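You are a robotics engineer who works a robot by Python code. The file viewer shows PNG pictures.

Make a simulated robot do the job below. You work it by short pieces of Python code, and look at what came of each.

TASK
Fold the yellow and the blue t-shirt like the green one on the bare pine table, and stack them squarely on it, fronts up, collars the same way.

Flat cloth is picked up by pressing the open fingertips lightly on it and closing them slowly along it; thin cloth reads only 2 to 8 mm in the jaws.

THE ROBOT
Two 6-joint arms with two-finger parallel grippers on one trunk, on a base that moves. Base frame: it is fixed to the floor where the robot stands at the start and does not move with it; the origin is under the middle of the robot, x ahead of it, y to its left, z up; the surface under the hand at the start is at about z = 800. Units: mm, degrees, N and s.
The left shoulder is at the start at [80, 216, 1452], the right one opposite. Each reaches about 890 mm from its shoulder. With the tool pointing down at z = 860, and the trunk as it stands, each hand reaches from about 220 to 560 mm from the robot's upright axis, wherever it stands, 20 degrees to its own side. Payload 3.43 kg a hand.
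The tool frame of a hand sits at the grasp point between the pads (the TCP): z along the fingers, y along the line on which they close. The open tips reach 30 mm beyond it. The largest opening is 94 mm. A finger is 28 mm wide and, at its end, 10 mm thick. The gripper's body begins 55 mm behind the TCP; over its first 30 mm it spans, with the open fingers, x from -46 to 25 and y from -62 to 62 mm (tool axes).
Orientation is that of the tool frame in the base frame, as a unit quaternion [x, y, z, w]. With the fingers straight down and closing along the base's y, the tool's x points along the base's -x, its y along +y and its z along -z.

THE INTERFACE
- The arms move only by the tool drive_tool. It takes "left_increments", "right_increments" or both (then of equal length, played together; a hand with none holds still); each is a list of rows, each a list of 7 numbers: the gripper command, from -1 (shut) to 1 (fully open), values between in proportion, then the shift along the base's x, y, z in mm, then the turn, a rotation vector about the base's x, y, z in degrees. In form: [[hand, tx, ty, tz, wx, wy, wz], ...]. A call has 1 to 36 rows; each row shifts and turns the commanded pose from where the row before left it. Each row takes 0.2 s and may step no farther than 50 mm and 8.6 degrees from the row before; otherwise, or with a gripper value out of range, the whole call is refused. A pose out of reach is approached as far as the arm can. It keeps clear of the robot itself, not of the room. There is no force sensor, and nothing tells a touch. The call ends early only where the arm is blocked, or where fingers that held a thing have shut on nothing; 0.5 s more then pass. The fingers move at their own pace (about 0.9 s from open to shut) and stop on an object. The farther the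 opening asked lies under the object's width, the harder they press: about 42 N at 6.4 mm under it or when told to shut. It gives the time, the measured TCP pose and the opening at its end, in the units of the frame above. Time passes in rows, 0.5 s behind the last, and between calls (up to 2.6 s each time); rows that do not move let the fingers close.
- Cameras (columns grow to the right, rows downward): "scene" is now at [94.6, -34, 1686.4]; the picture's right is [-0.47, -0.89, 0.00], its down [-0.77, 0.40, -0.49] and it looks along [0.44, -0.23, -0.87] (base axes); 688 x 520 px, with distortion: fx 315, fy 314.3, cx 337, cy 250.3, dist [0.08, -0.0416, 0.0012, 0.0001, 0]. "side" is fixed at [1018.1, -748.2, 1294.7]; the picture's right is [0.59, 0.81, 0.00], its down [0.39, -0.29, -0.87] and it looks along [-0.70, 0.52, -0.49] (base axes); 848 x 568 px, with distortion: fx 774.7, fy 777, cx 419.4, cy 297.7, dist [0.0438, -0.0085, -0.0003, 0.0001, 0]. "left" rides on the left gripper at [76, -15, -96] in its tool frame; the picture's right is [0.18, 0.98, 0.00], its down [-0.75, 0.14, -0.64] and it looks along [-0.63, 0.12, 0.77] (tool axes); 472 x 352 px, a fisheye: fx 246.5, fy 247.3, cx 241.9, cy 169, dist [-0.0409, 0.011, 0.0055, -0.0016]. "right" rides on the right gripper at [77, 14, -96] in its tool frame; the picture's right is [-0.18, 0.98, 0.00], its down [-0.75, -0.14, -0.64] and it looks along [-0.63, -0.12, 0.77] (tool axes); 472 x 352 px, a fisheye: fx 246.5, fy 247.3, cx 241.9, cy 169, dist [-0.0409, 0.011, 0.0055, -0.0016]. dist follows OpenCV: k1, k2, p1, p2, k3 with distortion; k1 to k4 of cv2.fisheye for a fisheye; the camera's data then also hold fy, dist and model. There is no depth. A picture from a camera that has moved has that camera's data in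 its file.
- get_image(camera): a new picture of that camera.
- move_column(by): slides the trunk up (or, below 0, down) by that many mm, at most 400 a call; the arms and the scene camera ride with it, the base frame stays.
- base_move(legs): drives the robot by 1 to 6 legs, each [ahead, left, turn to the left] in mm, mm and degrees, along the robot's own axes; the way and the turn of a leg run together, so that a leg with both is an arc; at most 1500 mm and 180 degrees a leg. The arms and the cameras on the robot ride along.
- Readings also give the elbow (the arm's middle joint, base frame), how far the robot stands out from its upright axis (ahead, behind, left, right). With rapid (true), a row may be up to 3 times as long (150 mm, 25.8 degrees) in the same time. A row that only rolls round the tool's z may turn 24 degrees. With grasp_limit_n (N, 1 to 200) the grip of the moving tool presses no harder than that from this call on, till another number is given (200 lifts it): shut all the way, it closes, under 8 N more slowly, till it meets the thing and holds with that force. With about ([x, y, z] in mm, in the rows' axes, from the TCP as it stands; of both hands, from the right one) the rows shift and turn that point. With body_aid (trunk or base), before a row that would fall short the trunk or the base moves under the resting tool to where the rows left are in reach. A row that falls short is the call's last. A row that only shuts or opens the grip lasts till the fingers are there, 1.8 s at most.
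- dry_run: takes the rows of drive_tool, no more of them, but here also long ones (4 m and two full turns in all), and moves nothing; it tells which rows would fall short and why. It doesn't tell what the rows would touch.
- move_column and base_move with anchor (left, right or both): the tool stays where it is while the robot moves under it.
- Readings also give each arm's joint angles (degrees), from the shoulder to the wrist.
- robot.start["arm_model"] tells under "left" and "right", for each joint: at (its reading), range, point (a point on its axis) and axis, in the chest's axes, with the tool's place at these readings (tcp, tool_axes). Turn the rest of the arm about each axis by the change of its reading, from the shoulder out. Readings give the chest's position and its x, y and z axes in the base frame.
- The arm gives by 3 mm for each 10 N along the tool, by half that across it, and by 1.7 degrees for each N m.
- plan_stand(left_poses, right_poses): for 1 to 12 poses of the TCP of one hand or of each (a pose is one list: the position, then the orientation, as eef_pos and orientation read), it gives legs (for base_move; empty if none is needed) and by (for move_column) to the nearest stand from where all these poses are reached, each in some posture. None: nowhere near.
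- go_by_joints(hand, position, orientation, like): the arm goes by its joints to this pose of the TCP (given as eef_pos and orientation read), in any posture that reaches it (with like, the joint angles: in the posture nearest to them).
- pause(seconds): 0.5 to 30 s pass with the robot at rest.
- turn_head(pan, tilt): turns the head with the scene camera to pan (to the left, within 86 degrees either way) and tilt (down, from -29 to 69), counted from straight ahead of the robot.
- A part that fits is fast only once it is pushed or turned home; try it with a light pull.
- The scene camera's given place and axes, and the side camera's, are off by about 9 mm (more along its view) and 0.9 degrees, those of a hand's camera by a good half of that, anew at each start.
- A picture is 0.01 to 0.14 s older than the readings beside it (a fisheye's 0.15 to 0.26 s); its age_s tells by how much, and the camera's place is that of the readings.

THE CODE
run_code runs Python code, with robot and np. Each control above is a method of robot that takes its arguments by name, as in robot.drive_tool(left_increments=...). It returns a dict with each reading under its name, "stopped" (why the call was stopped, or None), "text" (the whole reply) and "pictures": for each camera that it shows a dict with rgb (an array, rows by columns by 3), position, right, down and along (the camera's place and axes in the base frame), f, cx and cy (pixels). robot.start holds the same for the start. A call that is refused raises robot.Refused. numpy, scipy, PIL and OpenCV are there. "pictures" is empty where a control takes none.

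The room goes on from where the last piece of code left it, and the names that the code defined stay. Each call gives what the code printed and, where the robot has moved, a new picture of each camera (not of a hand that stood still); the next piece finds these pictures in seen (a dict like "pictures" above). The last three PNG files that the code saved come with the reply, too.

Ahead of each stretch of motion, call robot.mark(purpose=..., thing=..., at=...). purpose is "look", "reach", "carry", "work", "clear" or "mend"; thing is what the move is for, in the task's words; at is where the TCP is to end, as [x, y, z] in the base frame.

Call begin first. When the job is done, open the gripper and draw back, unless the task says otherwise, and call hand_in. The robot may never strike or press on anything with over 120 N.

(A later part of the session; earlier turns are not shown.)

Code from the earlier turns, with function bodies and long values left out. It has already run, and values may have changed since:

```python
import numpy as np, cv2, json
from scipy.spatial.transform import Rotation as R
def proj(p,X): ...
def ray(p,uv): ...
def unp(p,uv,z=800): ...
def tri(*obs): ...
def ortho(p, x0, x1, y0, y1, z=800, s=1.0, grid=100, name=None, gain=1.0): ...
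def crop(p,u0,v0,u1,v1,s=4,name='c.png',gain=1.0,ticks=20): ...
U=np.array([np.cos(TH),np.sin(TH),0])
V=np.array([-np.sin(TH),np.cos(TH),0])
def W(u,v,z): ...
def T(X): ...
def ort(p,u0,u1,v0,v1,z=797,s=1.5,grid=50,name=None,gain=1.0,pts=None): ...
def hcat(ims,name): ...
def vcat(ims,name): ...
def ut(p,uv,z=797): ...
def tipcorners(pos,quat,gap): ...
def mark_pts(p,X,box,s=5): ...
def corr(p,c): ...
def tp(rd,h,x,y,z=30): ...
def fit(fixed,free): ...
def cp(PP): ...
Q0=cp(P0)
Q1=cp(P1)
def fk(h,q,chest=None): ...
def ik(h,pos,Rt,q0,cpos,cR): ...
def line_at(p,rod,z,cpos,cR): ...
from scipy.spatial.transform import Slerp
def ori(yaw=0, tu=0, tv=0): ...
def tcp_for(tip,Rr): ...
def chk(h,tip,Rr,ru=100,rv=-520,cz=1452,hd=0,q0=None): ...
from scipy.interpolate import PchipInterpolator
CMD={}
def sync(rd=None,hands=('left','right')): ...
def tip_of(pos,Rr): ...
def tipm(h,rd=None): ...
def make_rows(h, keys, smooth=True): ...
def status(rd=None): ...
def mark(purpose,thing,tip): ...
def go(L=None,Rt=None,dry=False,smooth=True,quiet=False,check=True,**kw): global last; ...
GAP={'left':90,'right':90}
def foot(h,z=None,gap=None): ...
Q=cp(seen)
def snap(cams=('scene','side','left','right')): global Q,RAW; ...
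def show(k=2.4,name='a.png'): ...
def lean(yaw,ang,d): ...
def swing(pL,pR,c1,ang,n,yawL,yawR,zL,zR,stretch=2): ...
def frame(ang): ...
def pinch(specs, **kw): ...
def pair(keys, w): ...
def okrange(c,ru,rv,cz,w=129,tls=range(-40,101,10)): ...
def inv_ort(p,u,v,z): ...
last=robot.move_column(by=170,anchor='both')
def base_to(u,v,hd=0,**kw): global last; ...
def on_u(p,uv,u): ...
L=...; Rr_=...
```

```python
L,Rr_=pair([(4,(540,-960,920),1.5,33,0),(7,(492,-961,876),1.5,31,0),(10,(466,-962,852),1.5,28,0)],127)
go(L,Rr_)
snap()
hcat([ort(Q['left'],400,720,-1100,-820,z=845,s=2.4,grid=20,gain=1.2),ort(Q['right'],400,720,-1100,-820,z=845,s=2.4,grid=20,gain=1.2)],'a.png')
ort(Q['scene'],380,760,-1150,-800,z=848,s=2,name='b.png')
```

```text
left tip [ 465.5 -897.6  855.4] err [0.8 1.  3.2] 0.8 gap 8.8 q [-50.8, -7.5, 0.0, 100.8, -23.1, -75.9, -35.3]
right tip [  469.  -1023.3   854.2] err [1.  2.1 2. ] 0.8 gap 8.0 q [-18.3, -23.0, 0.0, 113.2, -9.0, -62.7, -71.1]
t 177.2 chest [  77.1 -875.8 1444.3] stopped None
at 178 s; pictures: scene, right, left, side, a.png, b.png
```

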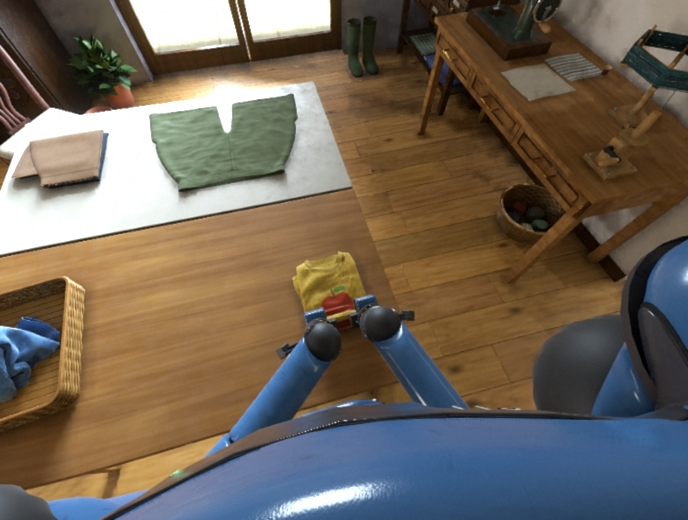

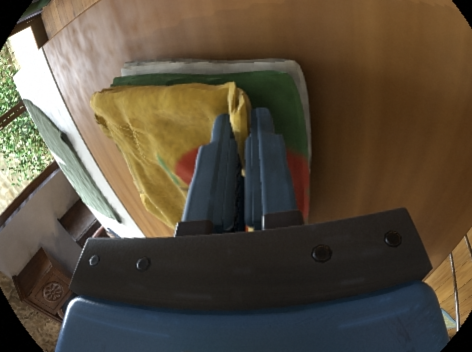

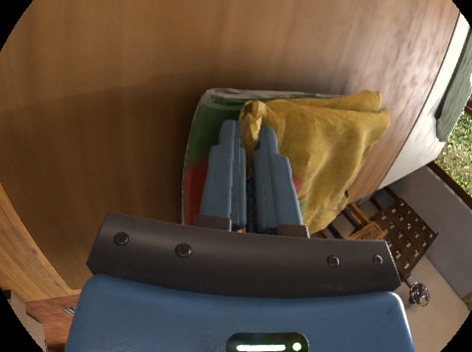

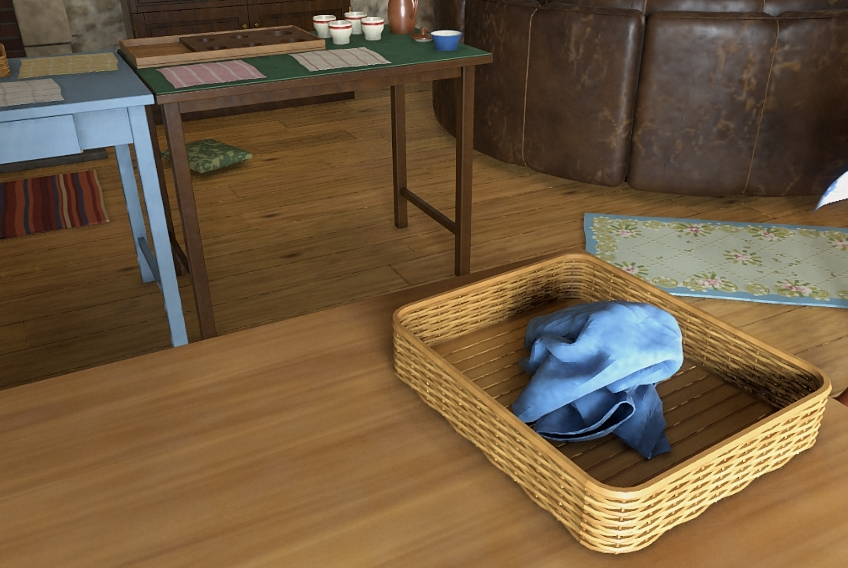

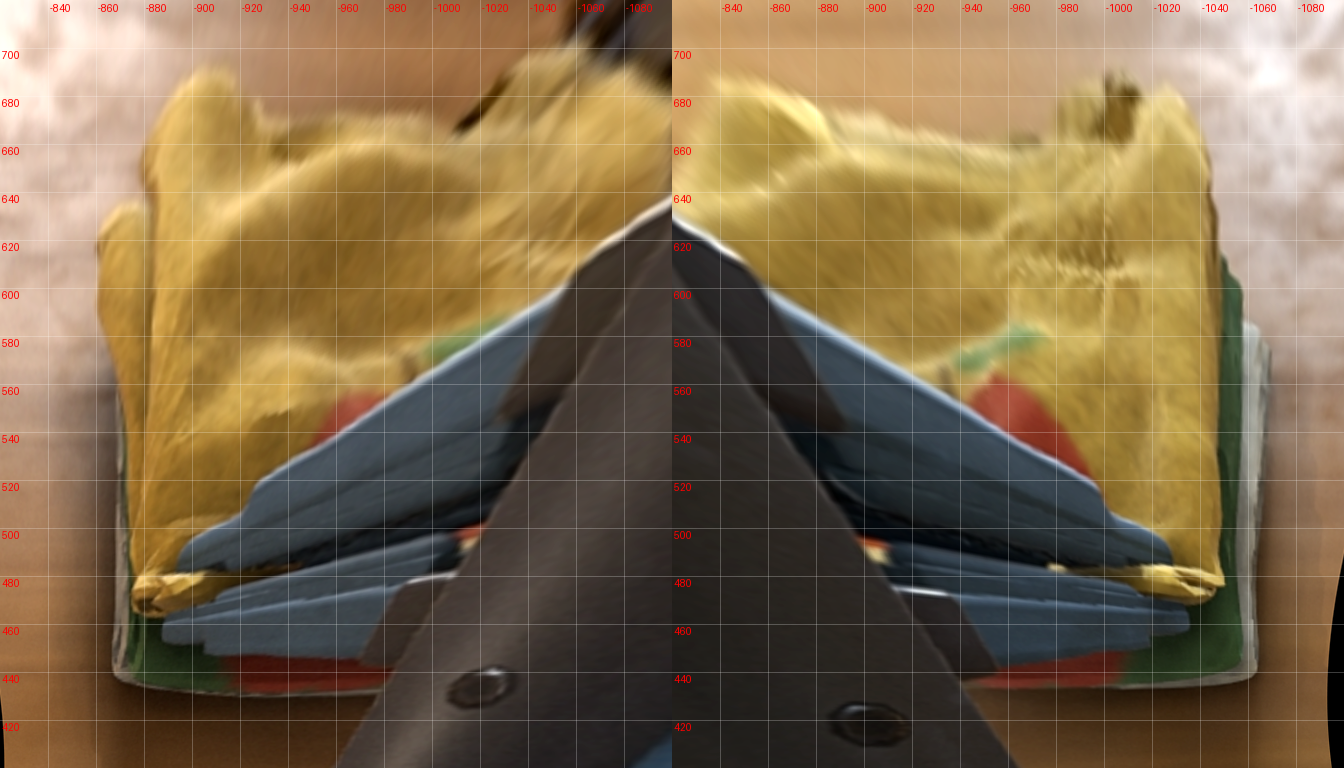

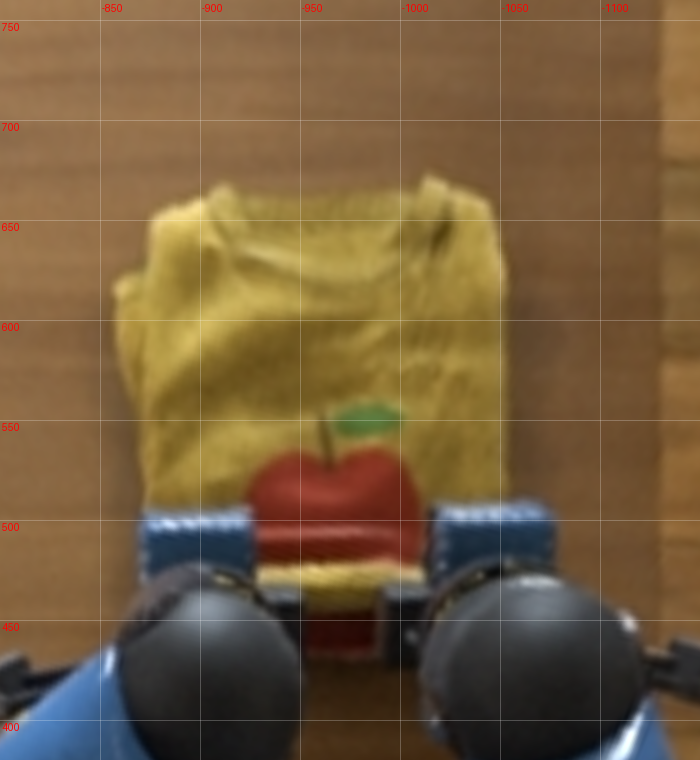

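```python
mark('clear','yellow t-shirt',(420,-898,900))
L,Rr_=pair([(2,(461,-962,857),1.5,27,0),(4,(458,-962,858),1.5,24,22),(8,(418,-962,856),1.5,8,24),(11,(420,-962,905),1.5,6,26)],127)
go(L,Rr_)
snap()
hcat([crop(Q['left'],130,30,420,250,s=2.4,name=None,gain=1.2),crop(Q['right'],60,30,350,250,s=2.4,name=None,gain=1.2)],'a.png')
ort(Q['scene'],380,760,-1150,-800,z=850,s=2,name='b.png')
```

```text
left tip [ 417.5 -897.3  905.5] err [-0.9  1.2  0.5] 0.2 gap 26.0 q [-45.2, -2.7, 0.0, 110.0, -4.7, -103.0, -44.4]
right tip [  421.2 -1024.3   905.4] err [-0.4  1.2  0.4] 0.1 gap 24.8 q [-15.7, -16.2, 0.0, 122.4, -1.5, -100.5, -76.4]
t 181.0 chest [  77.1 -876.  1444.2] stopped None
at 181 s; pictures: scene, right, left, side, a.png, b.png
```

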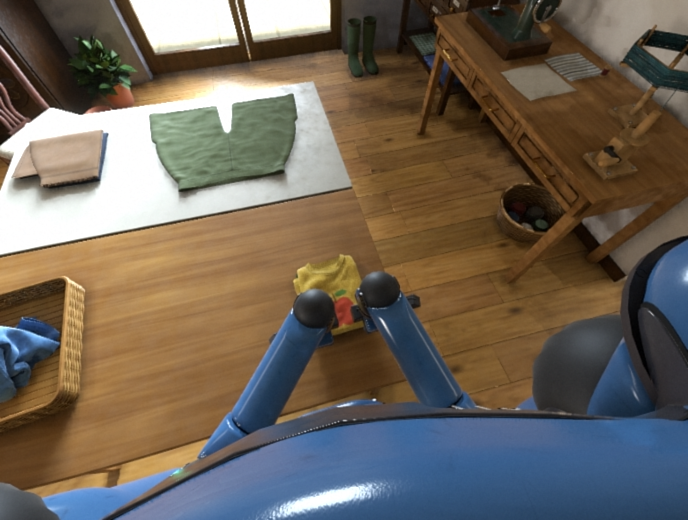

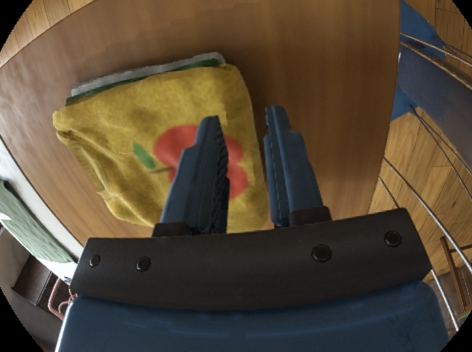

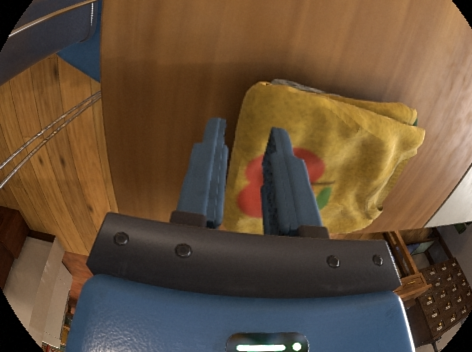

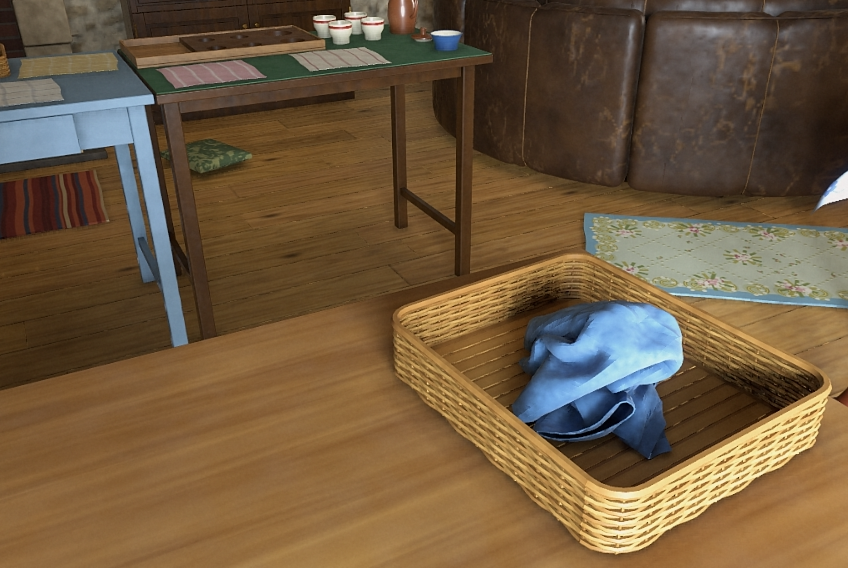

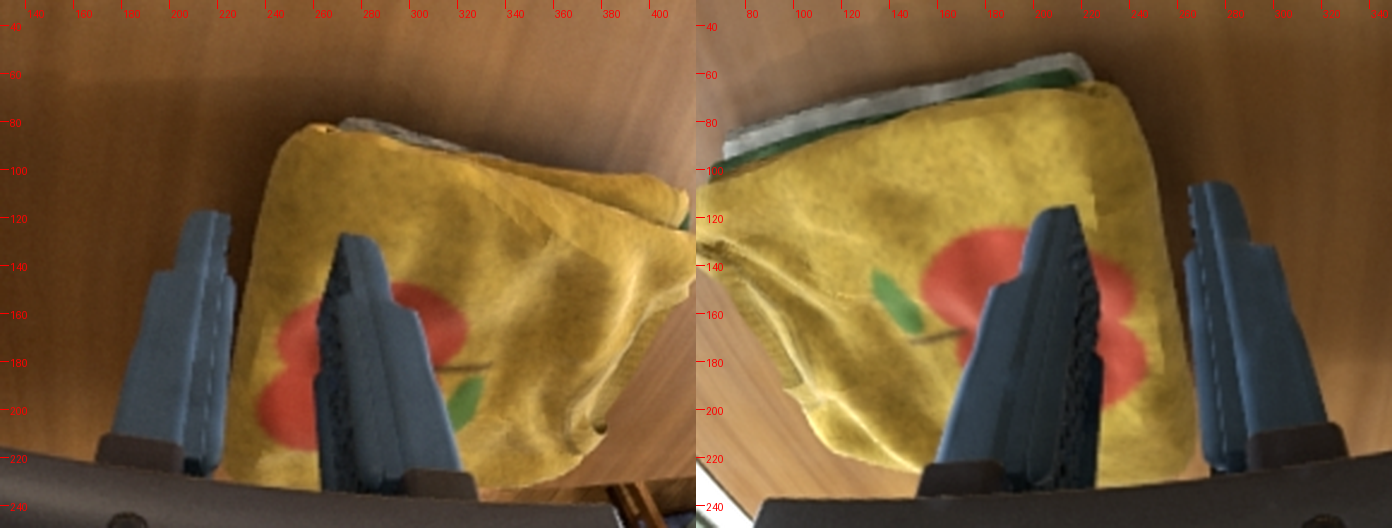

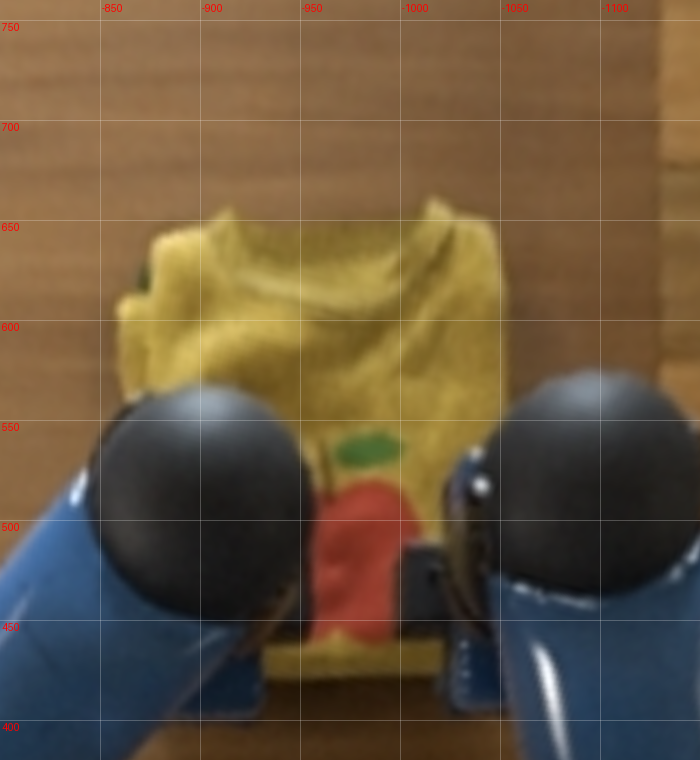

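```python
for nm,a,b in[('stem tip',(333,182),(151,171)),('leaf',(322,197),(143,155))]:
    X,e=tri((Q['left'],a),(Q['right'],b)); print(nm,T(X),e)
print(ut(Q['left'],[(258,81),(245,110),(228,190)],845),ut(Q['right'],[(228,64),(248,100),(264,180)],845))
YS=dict(Q)
sides=[robot.get_image(camera='side')['pictures']['side']['rgb'].astype(float) for i in range(4)]
q=dict(Q['side']); q['rgb']=np.mean(sides,0).astype(np.uint8)
crop(q,490,280,710,480,s=6,name='a.png',ticks=10)
hcat([crop(Q0['right'],365,55,472,205,s=6,name=None,gain=1.4,ticks=10),crop(Q0['left'],35,0,175,165,s=5.4,name=None,gain=1.6,ticks=10)],'b.png')
hcat([crop(Q0['scene'],280,205,365,295,s=8,name=None,gain=1.3,ticks=10),crop(Q1['scene'],105,285,205,390,s=7,name=None,gain=1.3,ticks=10)],'c.png')
```

```text
stem tip [ 531.2 -961.3  861.1] [1.2, 1.2]
leaf [ 528.5 -983.4  862.7] [0.1, 0.1]
[[ 430.7 -877.8  845. ]
 [ 426.  -905.2  845. ]
 [ 428.1 -998.9  845. ]] [[  436.6 -1048.2   845. ]
 [  426.3 -1016.3   845. ]
 [  422.9  -929.3   845. ]]
at 181 s; pictures: a.png, b.png, c.png
```

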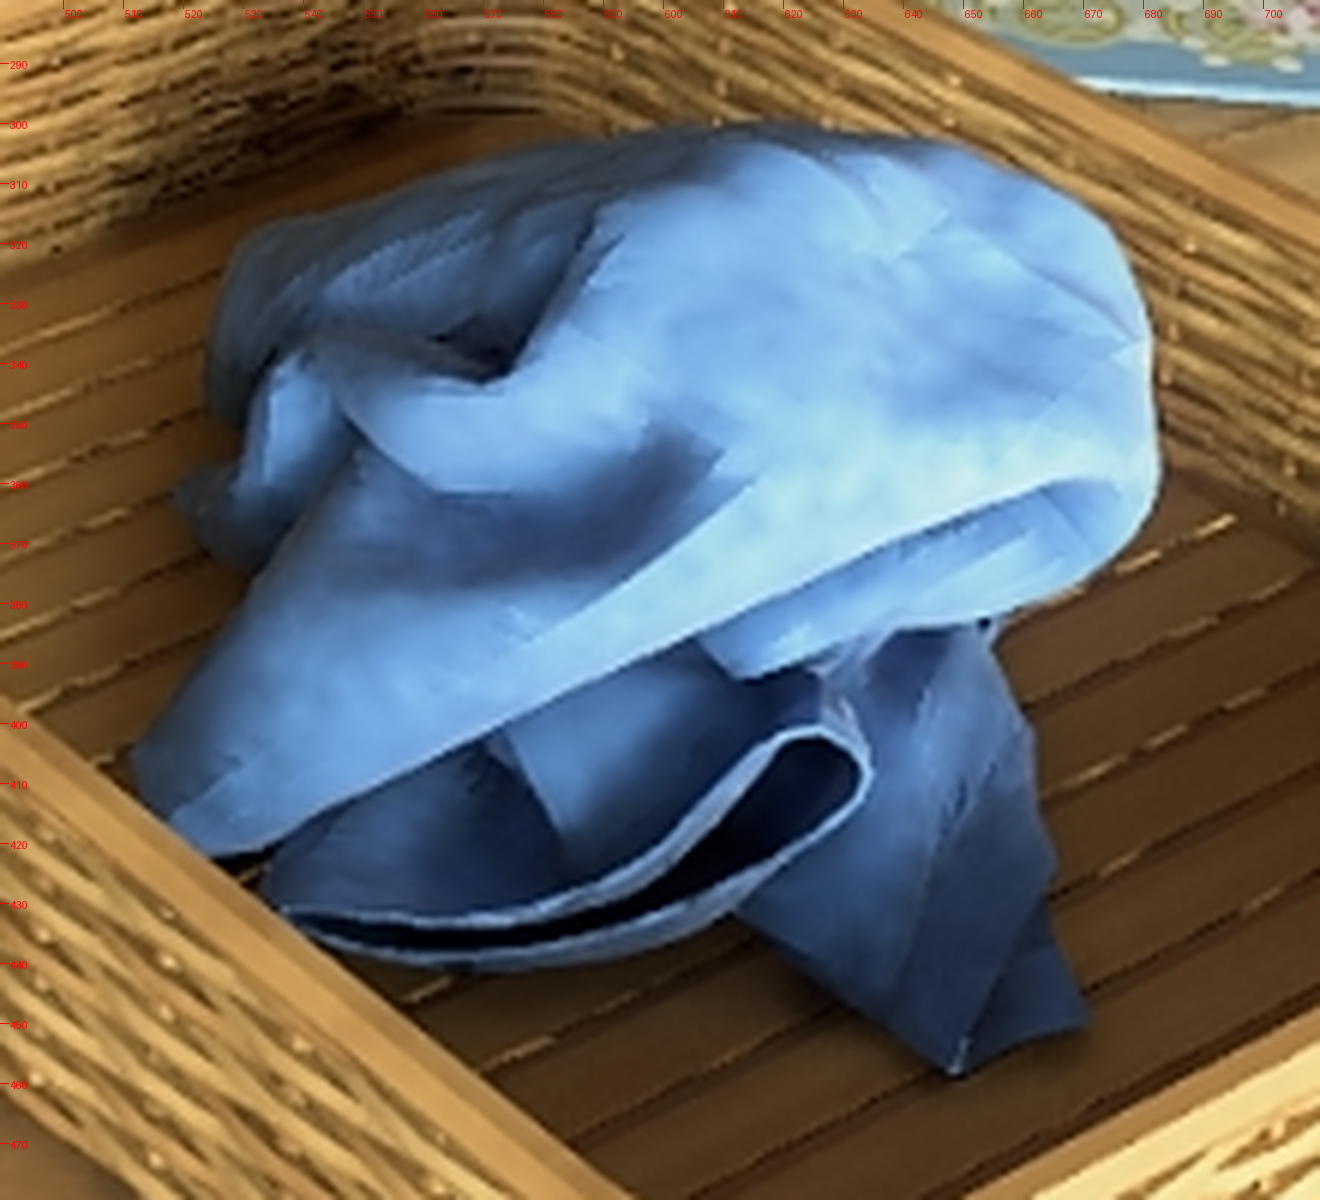

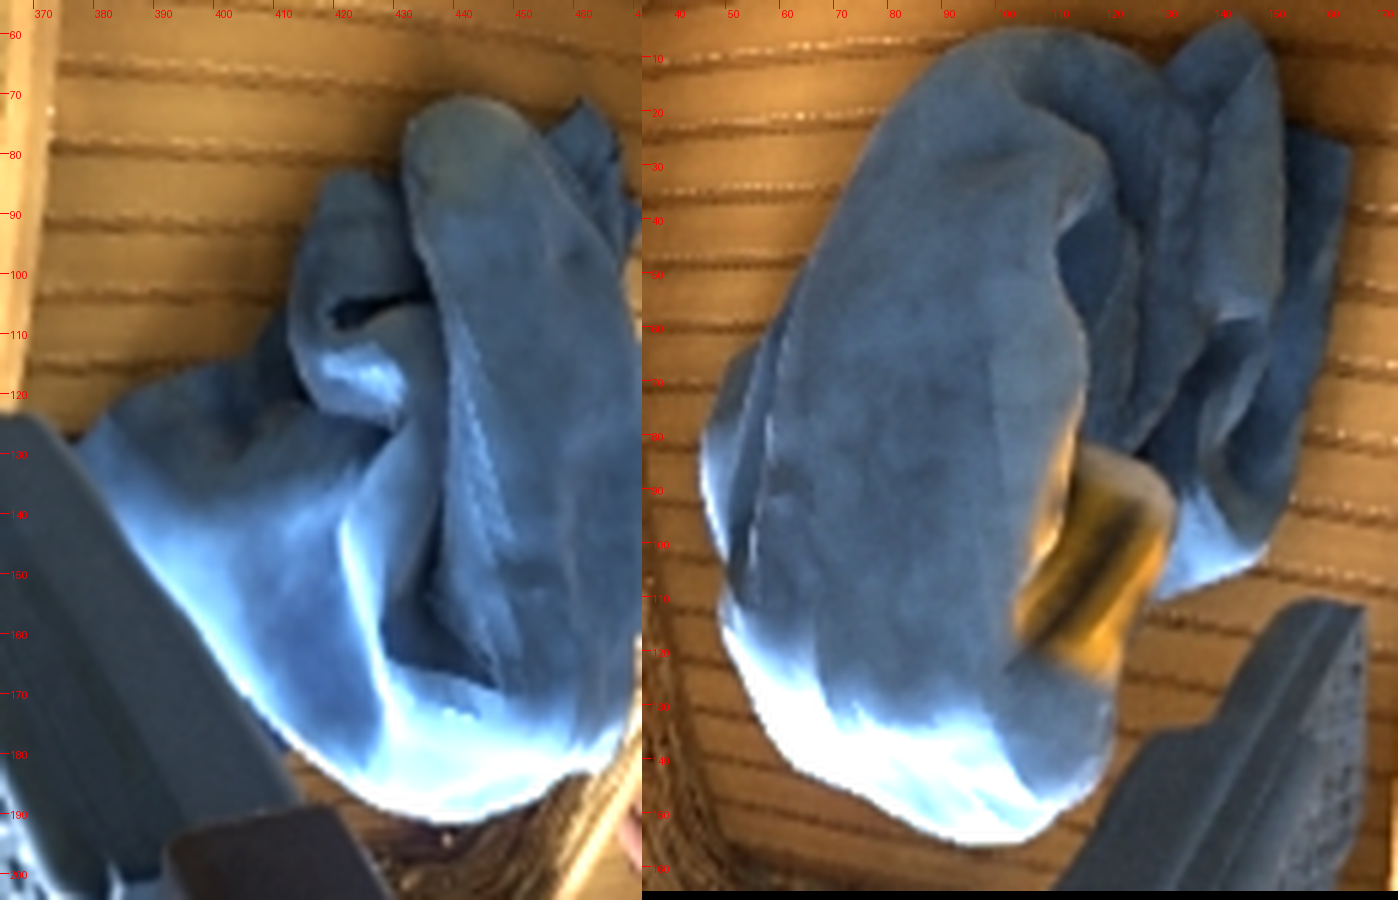

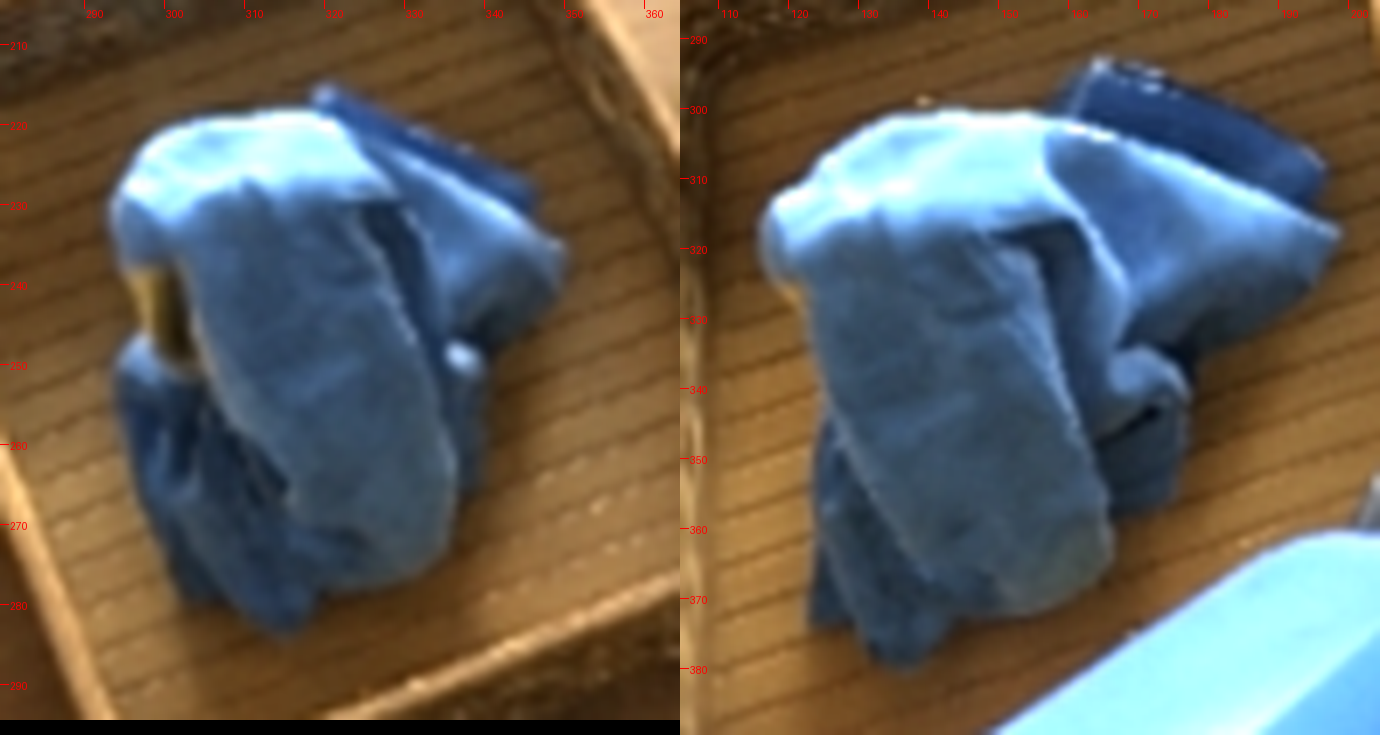

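```python
mark('work','yellow t-shirt',(545,-898,848))
L,Rr_=pair([(4,(535,-962,885),1.5,2,84),(6,(545,-962,862),1.5,0,90),(8,(545,-962,849),1.5,0,90)],130)
go(L,Rr_)
```

```text
left tip [ 542.8 -895.7  851.7] err [-0.6  1.3  2.7] 0.2 gap 90.0 q [-31.2, 15.5, 0.0, 77.8, 0.0, -93.3, -57.2]
right tip [  546.8 -1025.4   851.4] err [0.  1.7 2.4] 0.3 gap 89.6 q [-9.9, 6.3, 0.0, 89.9, -0.2, -96.2, -81.9]
t 182.9 chest [  76.  -876.  1444.5] stopped None
at 183 s; pictures: scene, right, left, side
```

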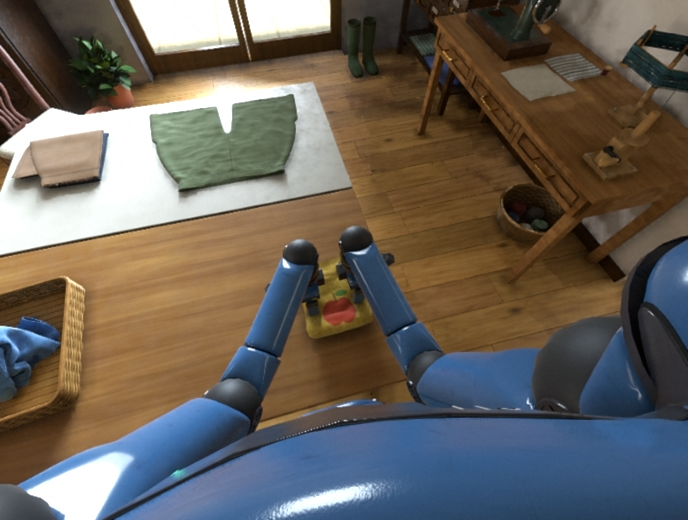

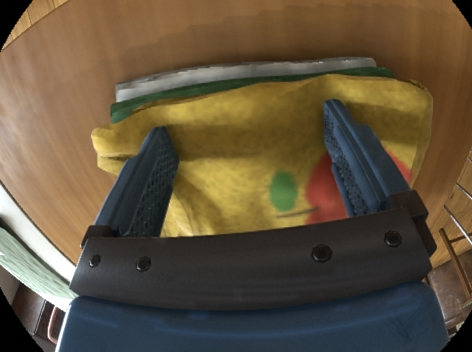

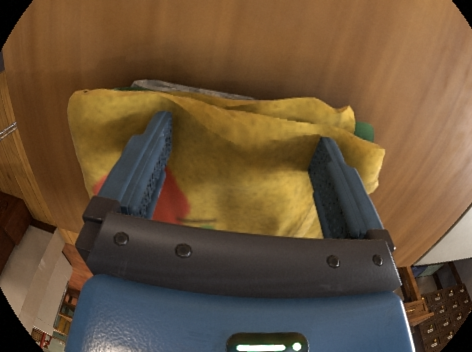

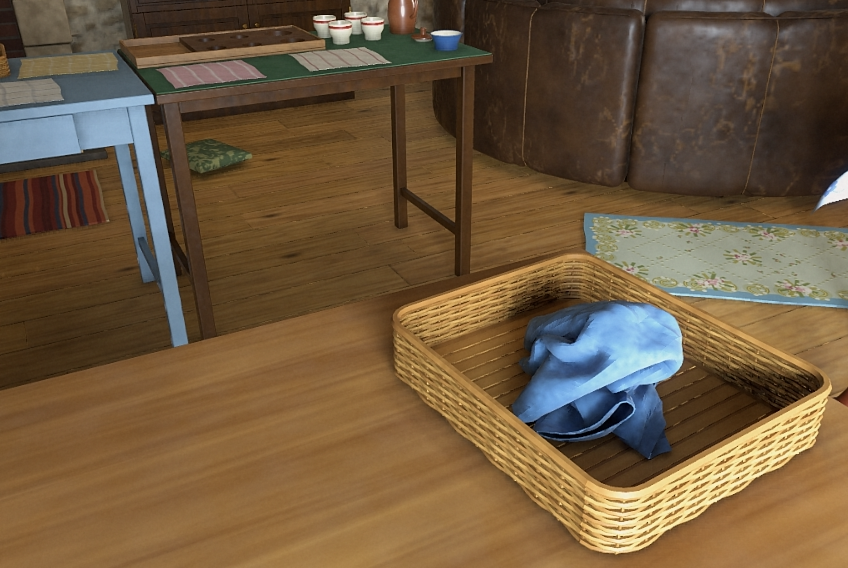

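```python
for nm,a,b,c in[('cuff left end',(628,403),(164.5,293),(319.5,215.5)),('cuff right end',(537,431),(196,308),(346,228)),('top piece tip',(515,412),(198,318),(350,236))]:
    X,e=tri((Q0['side'],a),(Q1['scene'],b),(Q0['scene'],c)); print(nm,T(X),e)
print('corner on floor',ut(Q0['side'],[(649,458),(670,450)],810))
print('rim', [T(tri((Q0['side'],a),(Q1['scene'],b))[0]) for a,b in[((615,494),(200,259)),((826,385),(93,293)),((394,315),(224,365))]])
hcat([ort(Q0['side'],520,800,-280,0,z=825,s=2.4,grid=20),ort(Q1['scene'],520,800,-280,0,z=825,s=2.4,grid=20,gain=1.3)],'a.png')
```

```text
cuff left end [ 683.2 -140.3  857.5] [3.1, 2.5, 3.4]
cuff right end [ 635.1 -210.9  817.5] [0.7, 0.4, 1.0]
top piece tip [ 601.7 -214.4  818.2] [1.3, 2.0, 1.5]
corner on floor [[ 709.4 -134.9  810. ]
 [ 709.7 -109.5  810. ]]
rim [array([ 773.9, -238.9,  861.1]), array([740.5,  52.7, 851.9]), array([ 442.7, -282. ,  864.2])]
at 183 s; pictures: a.png
```

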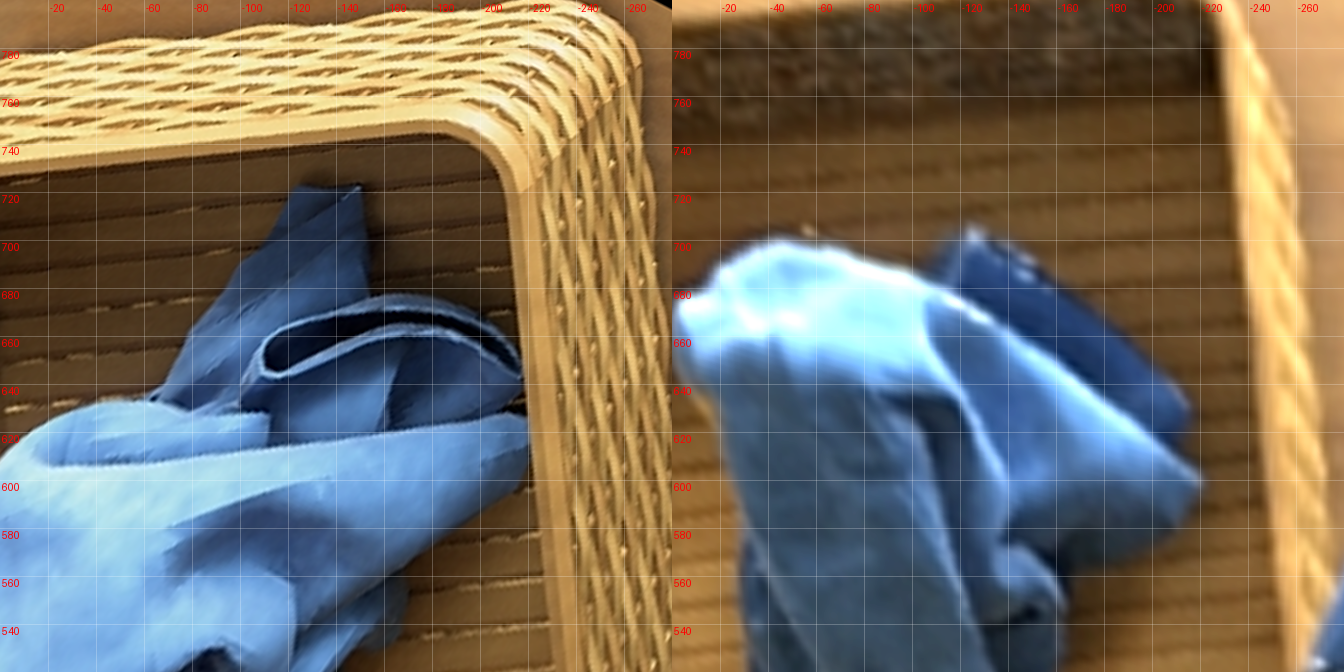

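```python
mark('clear','yellow t-shirt',(570,-740,935))
go([(2,(544,-895,885),None,80),(7,(590,-735,940),ori(-105,6),50)],[(2,(546,-1027,885),None,80),(7,(520,-1120,935),ori(90,12),60)],quiet=True)
snap(('scene',)); ort(Q['scene'],380,760,-1150,-800,z=858,s=2,name='b.png'); YS2=dict(Q)
mark('reach','blue t-shirt',(655,-182,890))
base_to(100,-540)
go([(3,(640,-290,945),ori(-116,2),44),(7,(655,-182,895),ori(-124),40)])
snap()
hcat([crop(Q['left'],60,0,400,250,s=2.4,name=None,gain=1.3),ort(Q['left'],560,760,-280,-80,z=828,s=3,grid=20,gain=1.4,pts=foot('left'))],'a.png')
```

```text
Traceback (most recent call last):
  File "code71", line 3, in <module>
    go([(2,(544,-895,885),None,80),(7,(590,-735,940),ori(-105,6),50)],[(2,(546,-1027,885),None,80),(7,(520,-1120,935),ori(90,12),60)],quiet=True)
    ~~^^^^^^^^^^^^^^^^^^^^^^^^^^^^^^^^^^^^^^^^^^^^^^^^^^^^^^^^^^^^^^^^^^^^^^^^^^^^^^^^^^^^^^^^^^^^^^^^^^^^^^^^^^^^^^^^^^^^^^^^^^^^^^^^^^^^^^^^^^^
  File "code15", line 15, in go
    rd=robot.drive_tool(**a,**kw); last=rd
Refused: row 7 steps farther than a row can; nothing moved
at 184 s; pictures: scene, side
```

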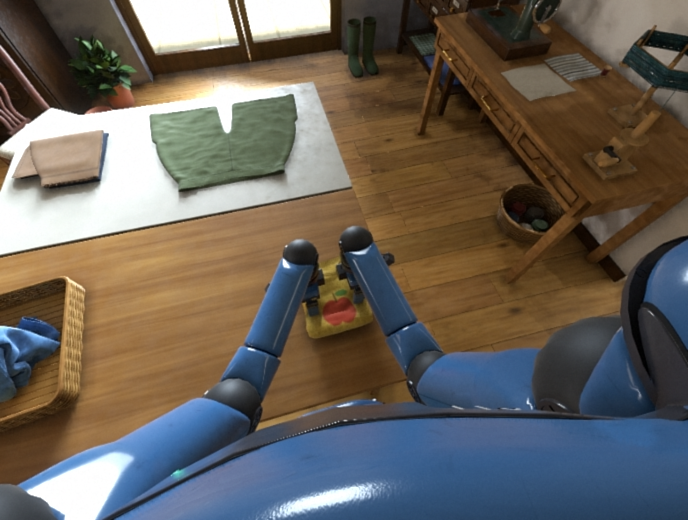

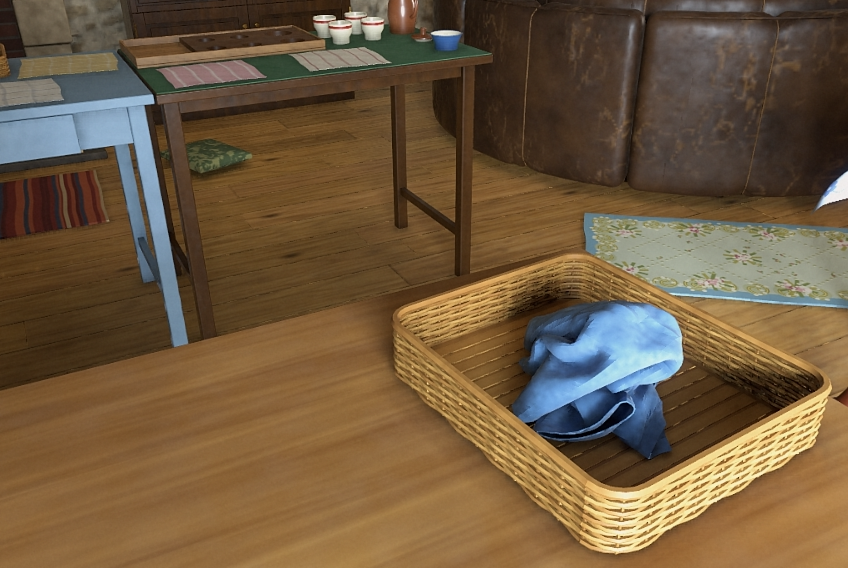

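```python
from scipy.interpolate import CubicHermiteSpline
def make_rows(h,keys,smooth=True,k=1.0):
    p0,Rr=CMD[h]; t=[0]; tips=[(p0+Rr.apply([0,0,30]))]; Rs=[Rr]; gs=[GAP[h]]
    for n,tip,o,g in keys:
        t.append(n*k); tips.append(tips[-1] if tip is None else W(*tip)); Rs.append(Rs[-1] if o is None else o); gs.append(gs[-1] if g is None else g)
    ts=np.minimum(np.arange(0,int(np.ceil(t[-1]-1e-9))+1),t[-1])
    TT=np.array([[x@U,x@V,x[2]] for x in tips])
    if smooth and len(t)>2:
        dv=PchipInterpolator(t,TT).derivative()(t); dv[0]=.5*(TT[1]-TT[0])/(t[1]-t[0]); dv[-1]=.5*(TT[-1]-TT[-2])/(t[-1]-t[-2])
        TT=CubicHermiteSpline(t,TT,dv)(ts)
    else: TT=np.stack([np.interp(ts,t,TT[:,i]) for i in range(3)],1)
    Pp=np.array([W(*x) for x in TT])
    RR=Slerp(t,R.concatenate(Rs))(ts); G=np.interp(ts,t,gs)
    C=Pp-RR.apply([0,0,30]); rows=[]
    for i in range(1,len(ts)):
        rows.append([float(np.clip(G[i]/47-1,-1,1))]+list(map(float,C[i]-C[i-1]))+list(map(float,np.degrees((RR[i]*RR[i-1].inv()).as_rotvec()))))
    return rows,(C[-1],RR[-1]),gs[-1]
def go(L=None,Rt=None,dry=False,smooth=True,quiet=False,check=True,**kw):
    global last
    lim=3 if kw.get('rapid') else 1; k=1.0
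    while True:
        a={}; ends={}
        for h,kk in(('left',L),('right',Rt)):
            if kk: rows,e,g=make_rows(h,kk,smooth,k); a[h+'_increments']=rows; ends[h]=(e,g)
        mx=max(np.linalg.norm(x[1:4]) for v in a.values() for x in v); mr=max(np.linalg.norm(x[4:]) for v in a.values() for x in v)
        if mx<49.5*lim and mr<8.5*lim: break
        k*=1.05
    n=max(len(v) for v in a.values())
    for kk in a:
        while len(a[kk])<n: a[kk].append([a[kk][-1][0],0,0,0,0,0,0])
    if dry or check:
        txt=robot.dry_run(**a)['text']
        if dry: print('rows',n,'max step',round(mx,1),round(mr,1),txt); return
        if 'would fall short' in txt: raise RuntimeError(txt)
    rd=robot.drive_tool(**a,**kw); last=rd
    for h in ends: CMD[h]=ends[h][0]; GAP[h]=ends[h][1]
    if rd['stopped'] or 'out of reach' in rd['text']:
        print('STOPPED',rd['text']); status(rd); sync(rd); raise RuntimeError('stopped')
    if not quiet: status(rd)
    return rd
mark('clear','yellow t-shirt',(570,-740,935))
go([(2,(544,-895,885),None,80),(7,(590,-735,940),ori(-105,6),50)],[(2,(546,-1027,885),None,80),(7,(520,-1120,935),ori(90,12),60)],quiet=True)
snap(('scene',)); ort(Q['scene'],380,760,-1150,-800,z=858,s=2,name='b.png'); YS2=dict(Q)
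mark('reach','blue t-shirt',(655,-182,890))
base_to(100,-540)
go([(3,(640,-290,945),ori(-116,2),44),(7,(655,-182,895),ori(-124),40)])
snap()
hcat([crop(Q['left'],60,0,400,250,s=2.4,name=None,gain=1.3),ort(Q['left'],560,760,-280,-80,z=828,s=3,grid=20,gain=1.4,pts=foot('left'))],'a.png')
```

```text
left tip [ 612.5 -397.2  940. ] err [0. 0. 0.] 0.0 gap 49.6 q [-10.1, 10.9, 0.0, 100.0, -1.3, -105.3, -95.1]
right tip [ 543.  -782.   935.6] err [0. 0. 0.] 0.0 gap 59.6 q [4.6, -4.7, 0.0, 116.8, 0.9, -100.1, -94.3]
t 188.7 chest [ 100.4 -539.1 1444.2] stopped None
left tip [ 655.  -183.4  895.6] err [ 0.1 -1.4  0.6] 0.2 gap 40.8 q [16.8, 23.1, 0.0, 74.5, 0.0, -97.7, -140.6]
right tip [ 542.8 -783.6  935.3] err [-0.2 -1.5 -0.3] 0.0 gap 59.6 q [4.6, -4.7, 0.0, 116.8, 0.9, -100.1, -94.3]
t 190.6 chest [ 100.1 -541.3 1444.2] stopped None
at 191 s; pictures: scene, right, left, side, b.png, a.png
```

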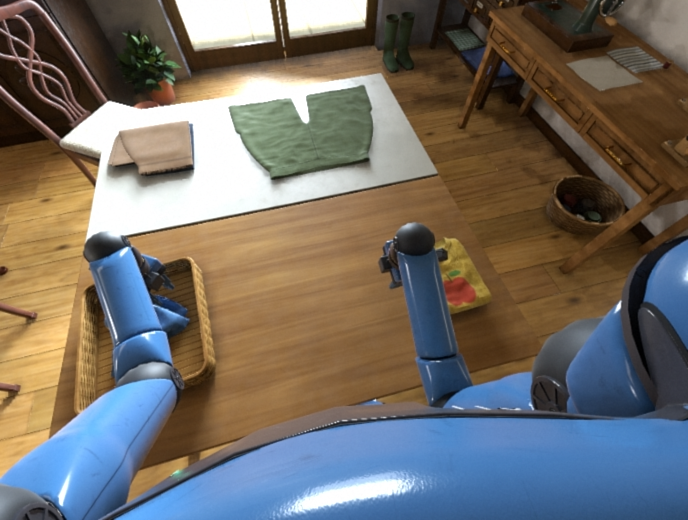

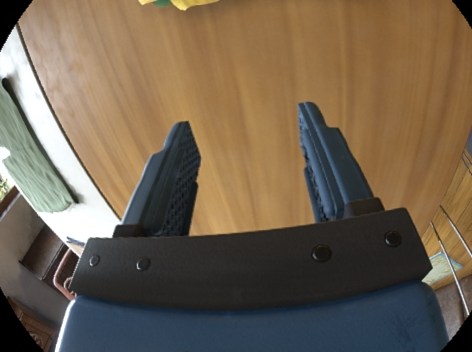

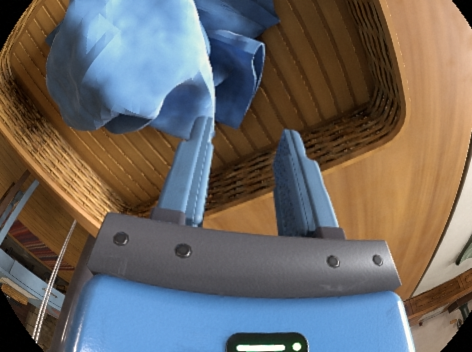

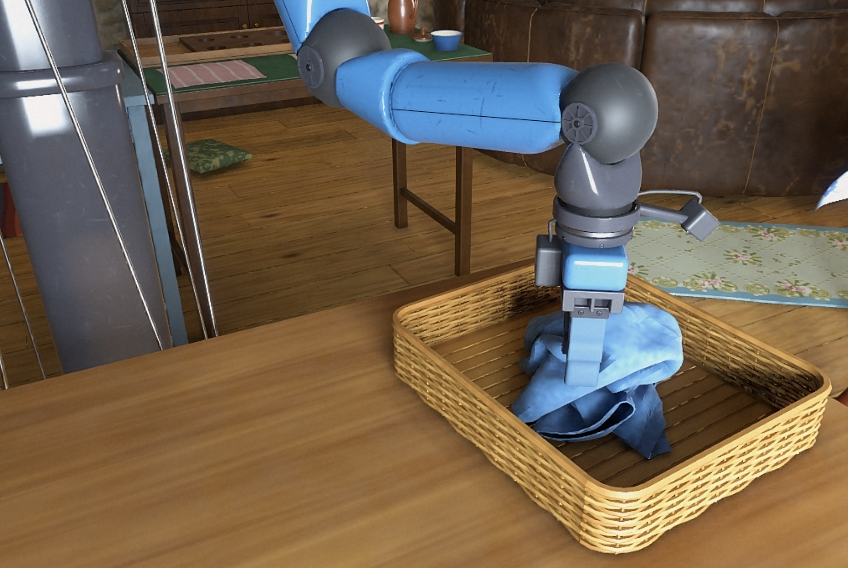

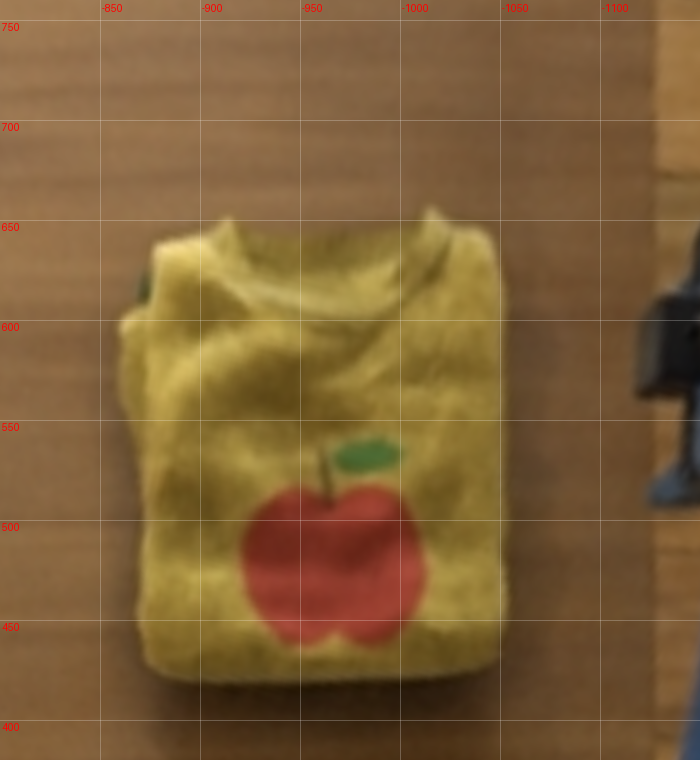

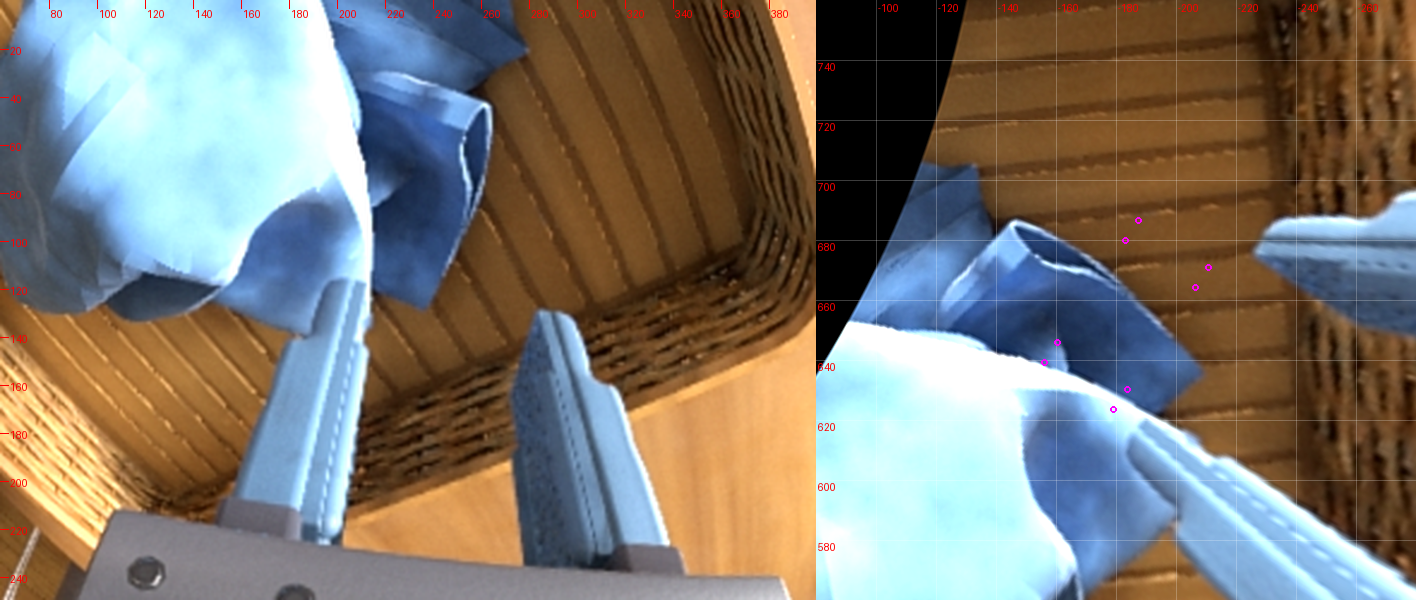

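```python
def tri_curve(pa,pts,pb,poly):
    poly=np.array(poly,float); S=np.concatenate([np.linspace(poly[i],poly[i+1],30) for i in range(len(poly)-1)]); out=[]
    for a in pts:
        best=min((tri((pa,a),(pb,b)) for b in S),key=lambda t:t[1][0]); out.append((T(best[0]).tolist(),best[1][0]))
    return out
print('top piece edge',tri_curve(Q0['side'],[(530,421),(550,413),(570,401),(600,387)],Q['left'],[(208,150),(214,130),(214,90),(209,50),(196,0)]))
print('cuff upper',tri_curve(Q0['side'],[(538,431),(555,432),(575,431),(595,423),(612,408)],Q['left'],[(238,127),(249,100),(255,82),(252,62),(258,42)]))
print('cuff lower',tri_curve(Q0['side'],[(555,439),(575,440),(595,436),(615,426)],Q['left'],[(238,127),(249,100),(258,80),(263,60),(263,42)]))
print('floor corner',T(tri((Q0['side'],(649,458)),(Q['left'],(279,20)))[0]))
```

```text
top piece edge [([614.1, -203.7, 812.9], 0.1), ([623.6, -186.6, 822.7], 0.2), ([633.1, -171.3, 838.4], 0.0), ([645.6, -146.5, 854.7], 0.1)]
cuff upper [([637.3, -210.8, 819.3], 0.2), ([648.2, -198.7, 821.1], 0.1), ([660.2, -184.3, 825.2], 0.1), ([669.3, -169.1, 835.6], 0.0), ([673.2, -154.2, 850.5], 0.1)]
cuff lower [([649.6, -199.0, 813.7], 0.1), ([662.2, -185.3, 816.4], 0.2), ([673.2, -171.0, 823.8], 0.1), ([681.7, -155.7, 835.8], 0.1)]
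floor corner [ 707.5 -134.1  808.5]
at 191 s; pictures: none, as the robot has not moved
```

```python
mark('reach','blue t-shirt',(650,-192,809))
go([(3,(652,-194,840),ori(-135),34),(5,(650,-191.5,815),None,34),(6,(650,-191.5,808.5),None,34)])
go([(1,(650.3,-191.8,808.5),None,28),(3,(651,-192.5,808.5),None,13),(4,(651.5,-193,808.5),None,0),(5,(652,-193.5,808.5),None,0),(6,None,None,0)],smooth=False)
if last['left_finger_gap']>1.5:
    mark('carry','blue t-shirt',(660,-195,900))
    go([(4,(662,-196,900),ori(-128,4),0)])
snap()
hcat([crop(Q['left'],60,0,400,250,s=2.2,name=None,gain=1.2),crop(Q['side'],470,250,720,500,s=2.6,name=None)],'a.png')
```

```text
left tip [ 649.5 -191.8  809. ] err [-0.5 -0.3  0.5] 0.2 gap 35.6 q [16.2, 23.5, 0.0, 58.2, 0.1, -81.6, -150.9]
right tip [ 542.8 -783.7  935.3] err [-0.1 -1.6 -0.3] 0.0 gap 59.6 q [4.6, -4.7, 0.0, 116.8, 0.9, -100.1, -94.3]
t 192.9 chest [ 100.1 -541.3 1444.2] stopped None
left tip [ 651.3 -193.9  809.2] err [-0.7 -0.4  0.7] 0.1 gap 3.2 q [15.8, 23.8, 0.0, 57.8, -0.1, -81.6, -150.5]
right tip [ 542.8 -783.6  935.3] err [-0.2 -1.5 -0.3] 0.0 gap 59.6 q [4.6, -4.7, 0.0, 116.8, 0.9, -100.1, -94.3]
t 204.5 chest [ 100.1 -541.1 1444.2] stopped None
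left tip [ 661.5 -196.4  900.6] err [-0.3 -0.3  0.6] 0.4 gap 3.2 q [15.7, 20.9, 0.0, 78.6, 1.1, -96.0, -143.6]
right tip [ 542.7 -783.7  935.3] err [-0.2 -1.7 -0.3] 0.0 gap 59.6 q [4.6, -4.7, 0.0, 116.8, 0.9, -100.1, -94.3]
t 205.8 chest [ 100.  -541.3 1444.2] stopped None
at 206 s; pictures: scene, left, side, a.png
```

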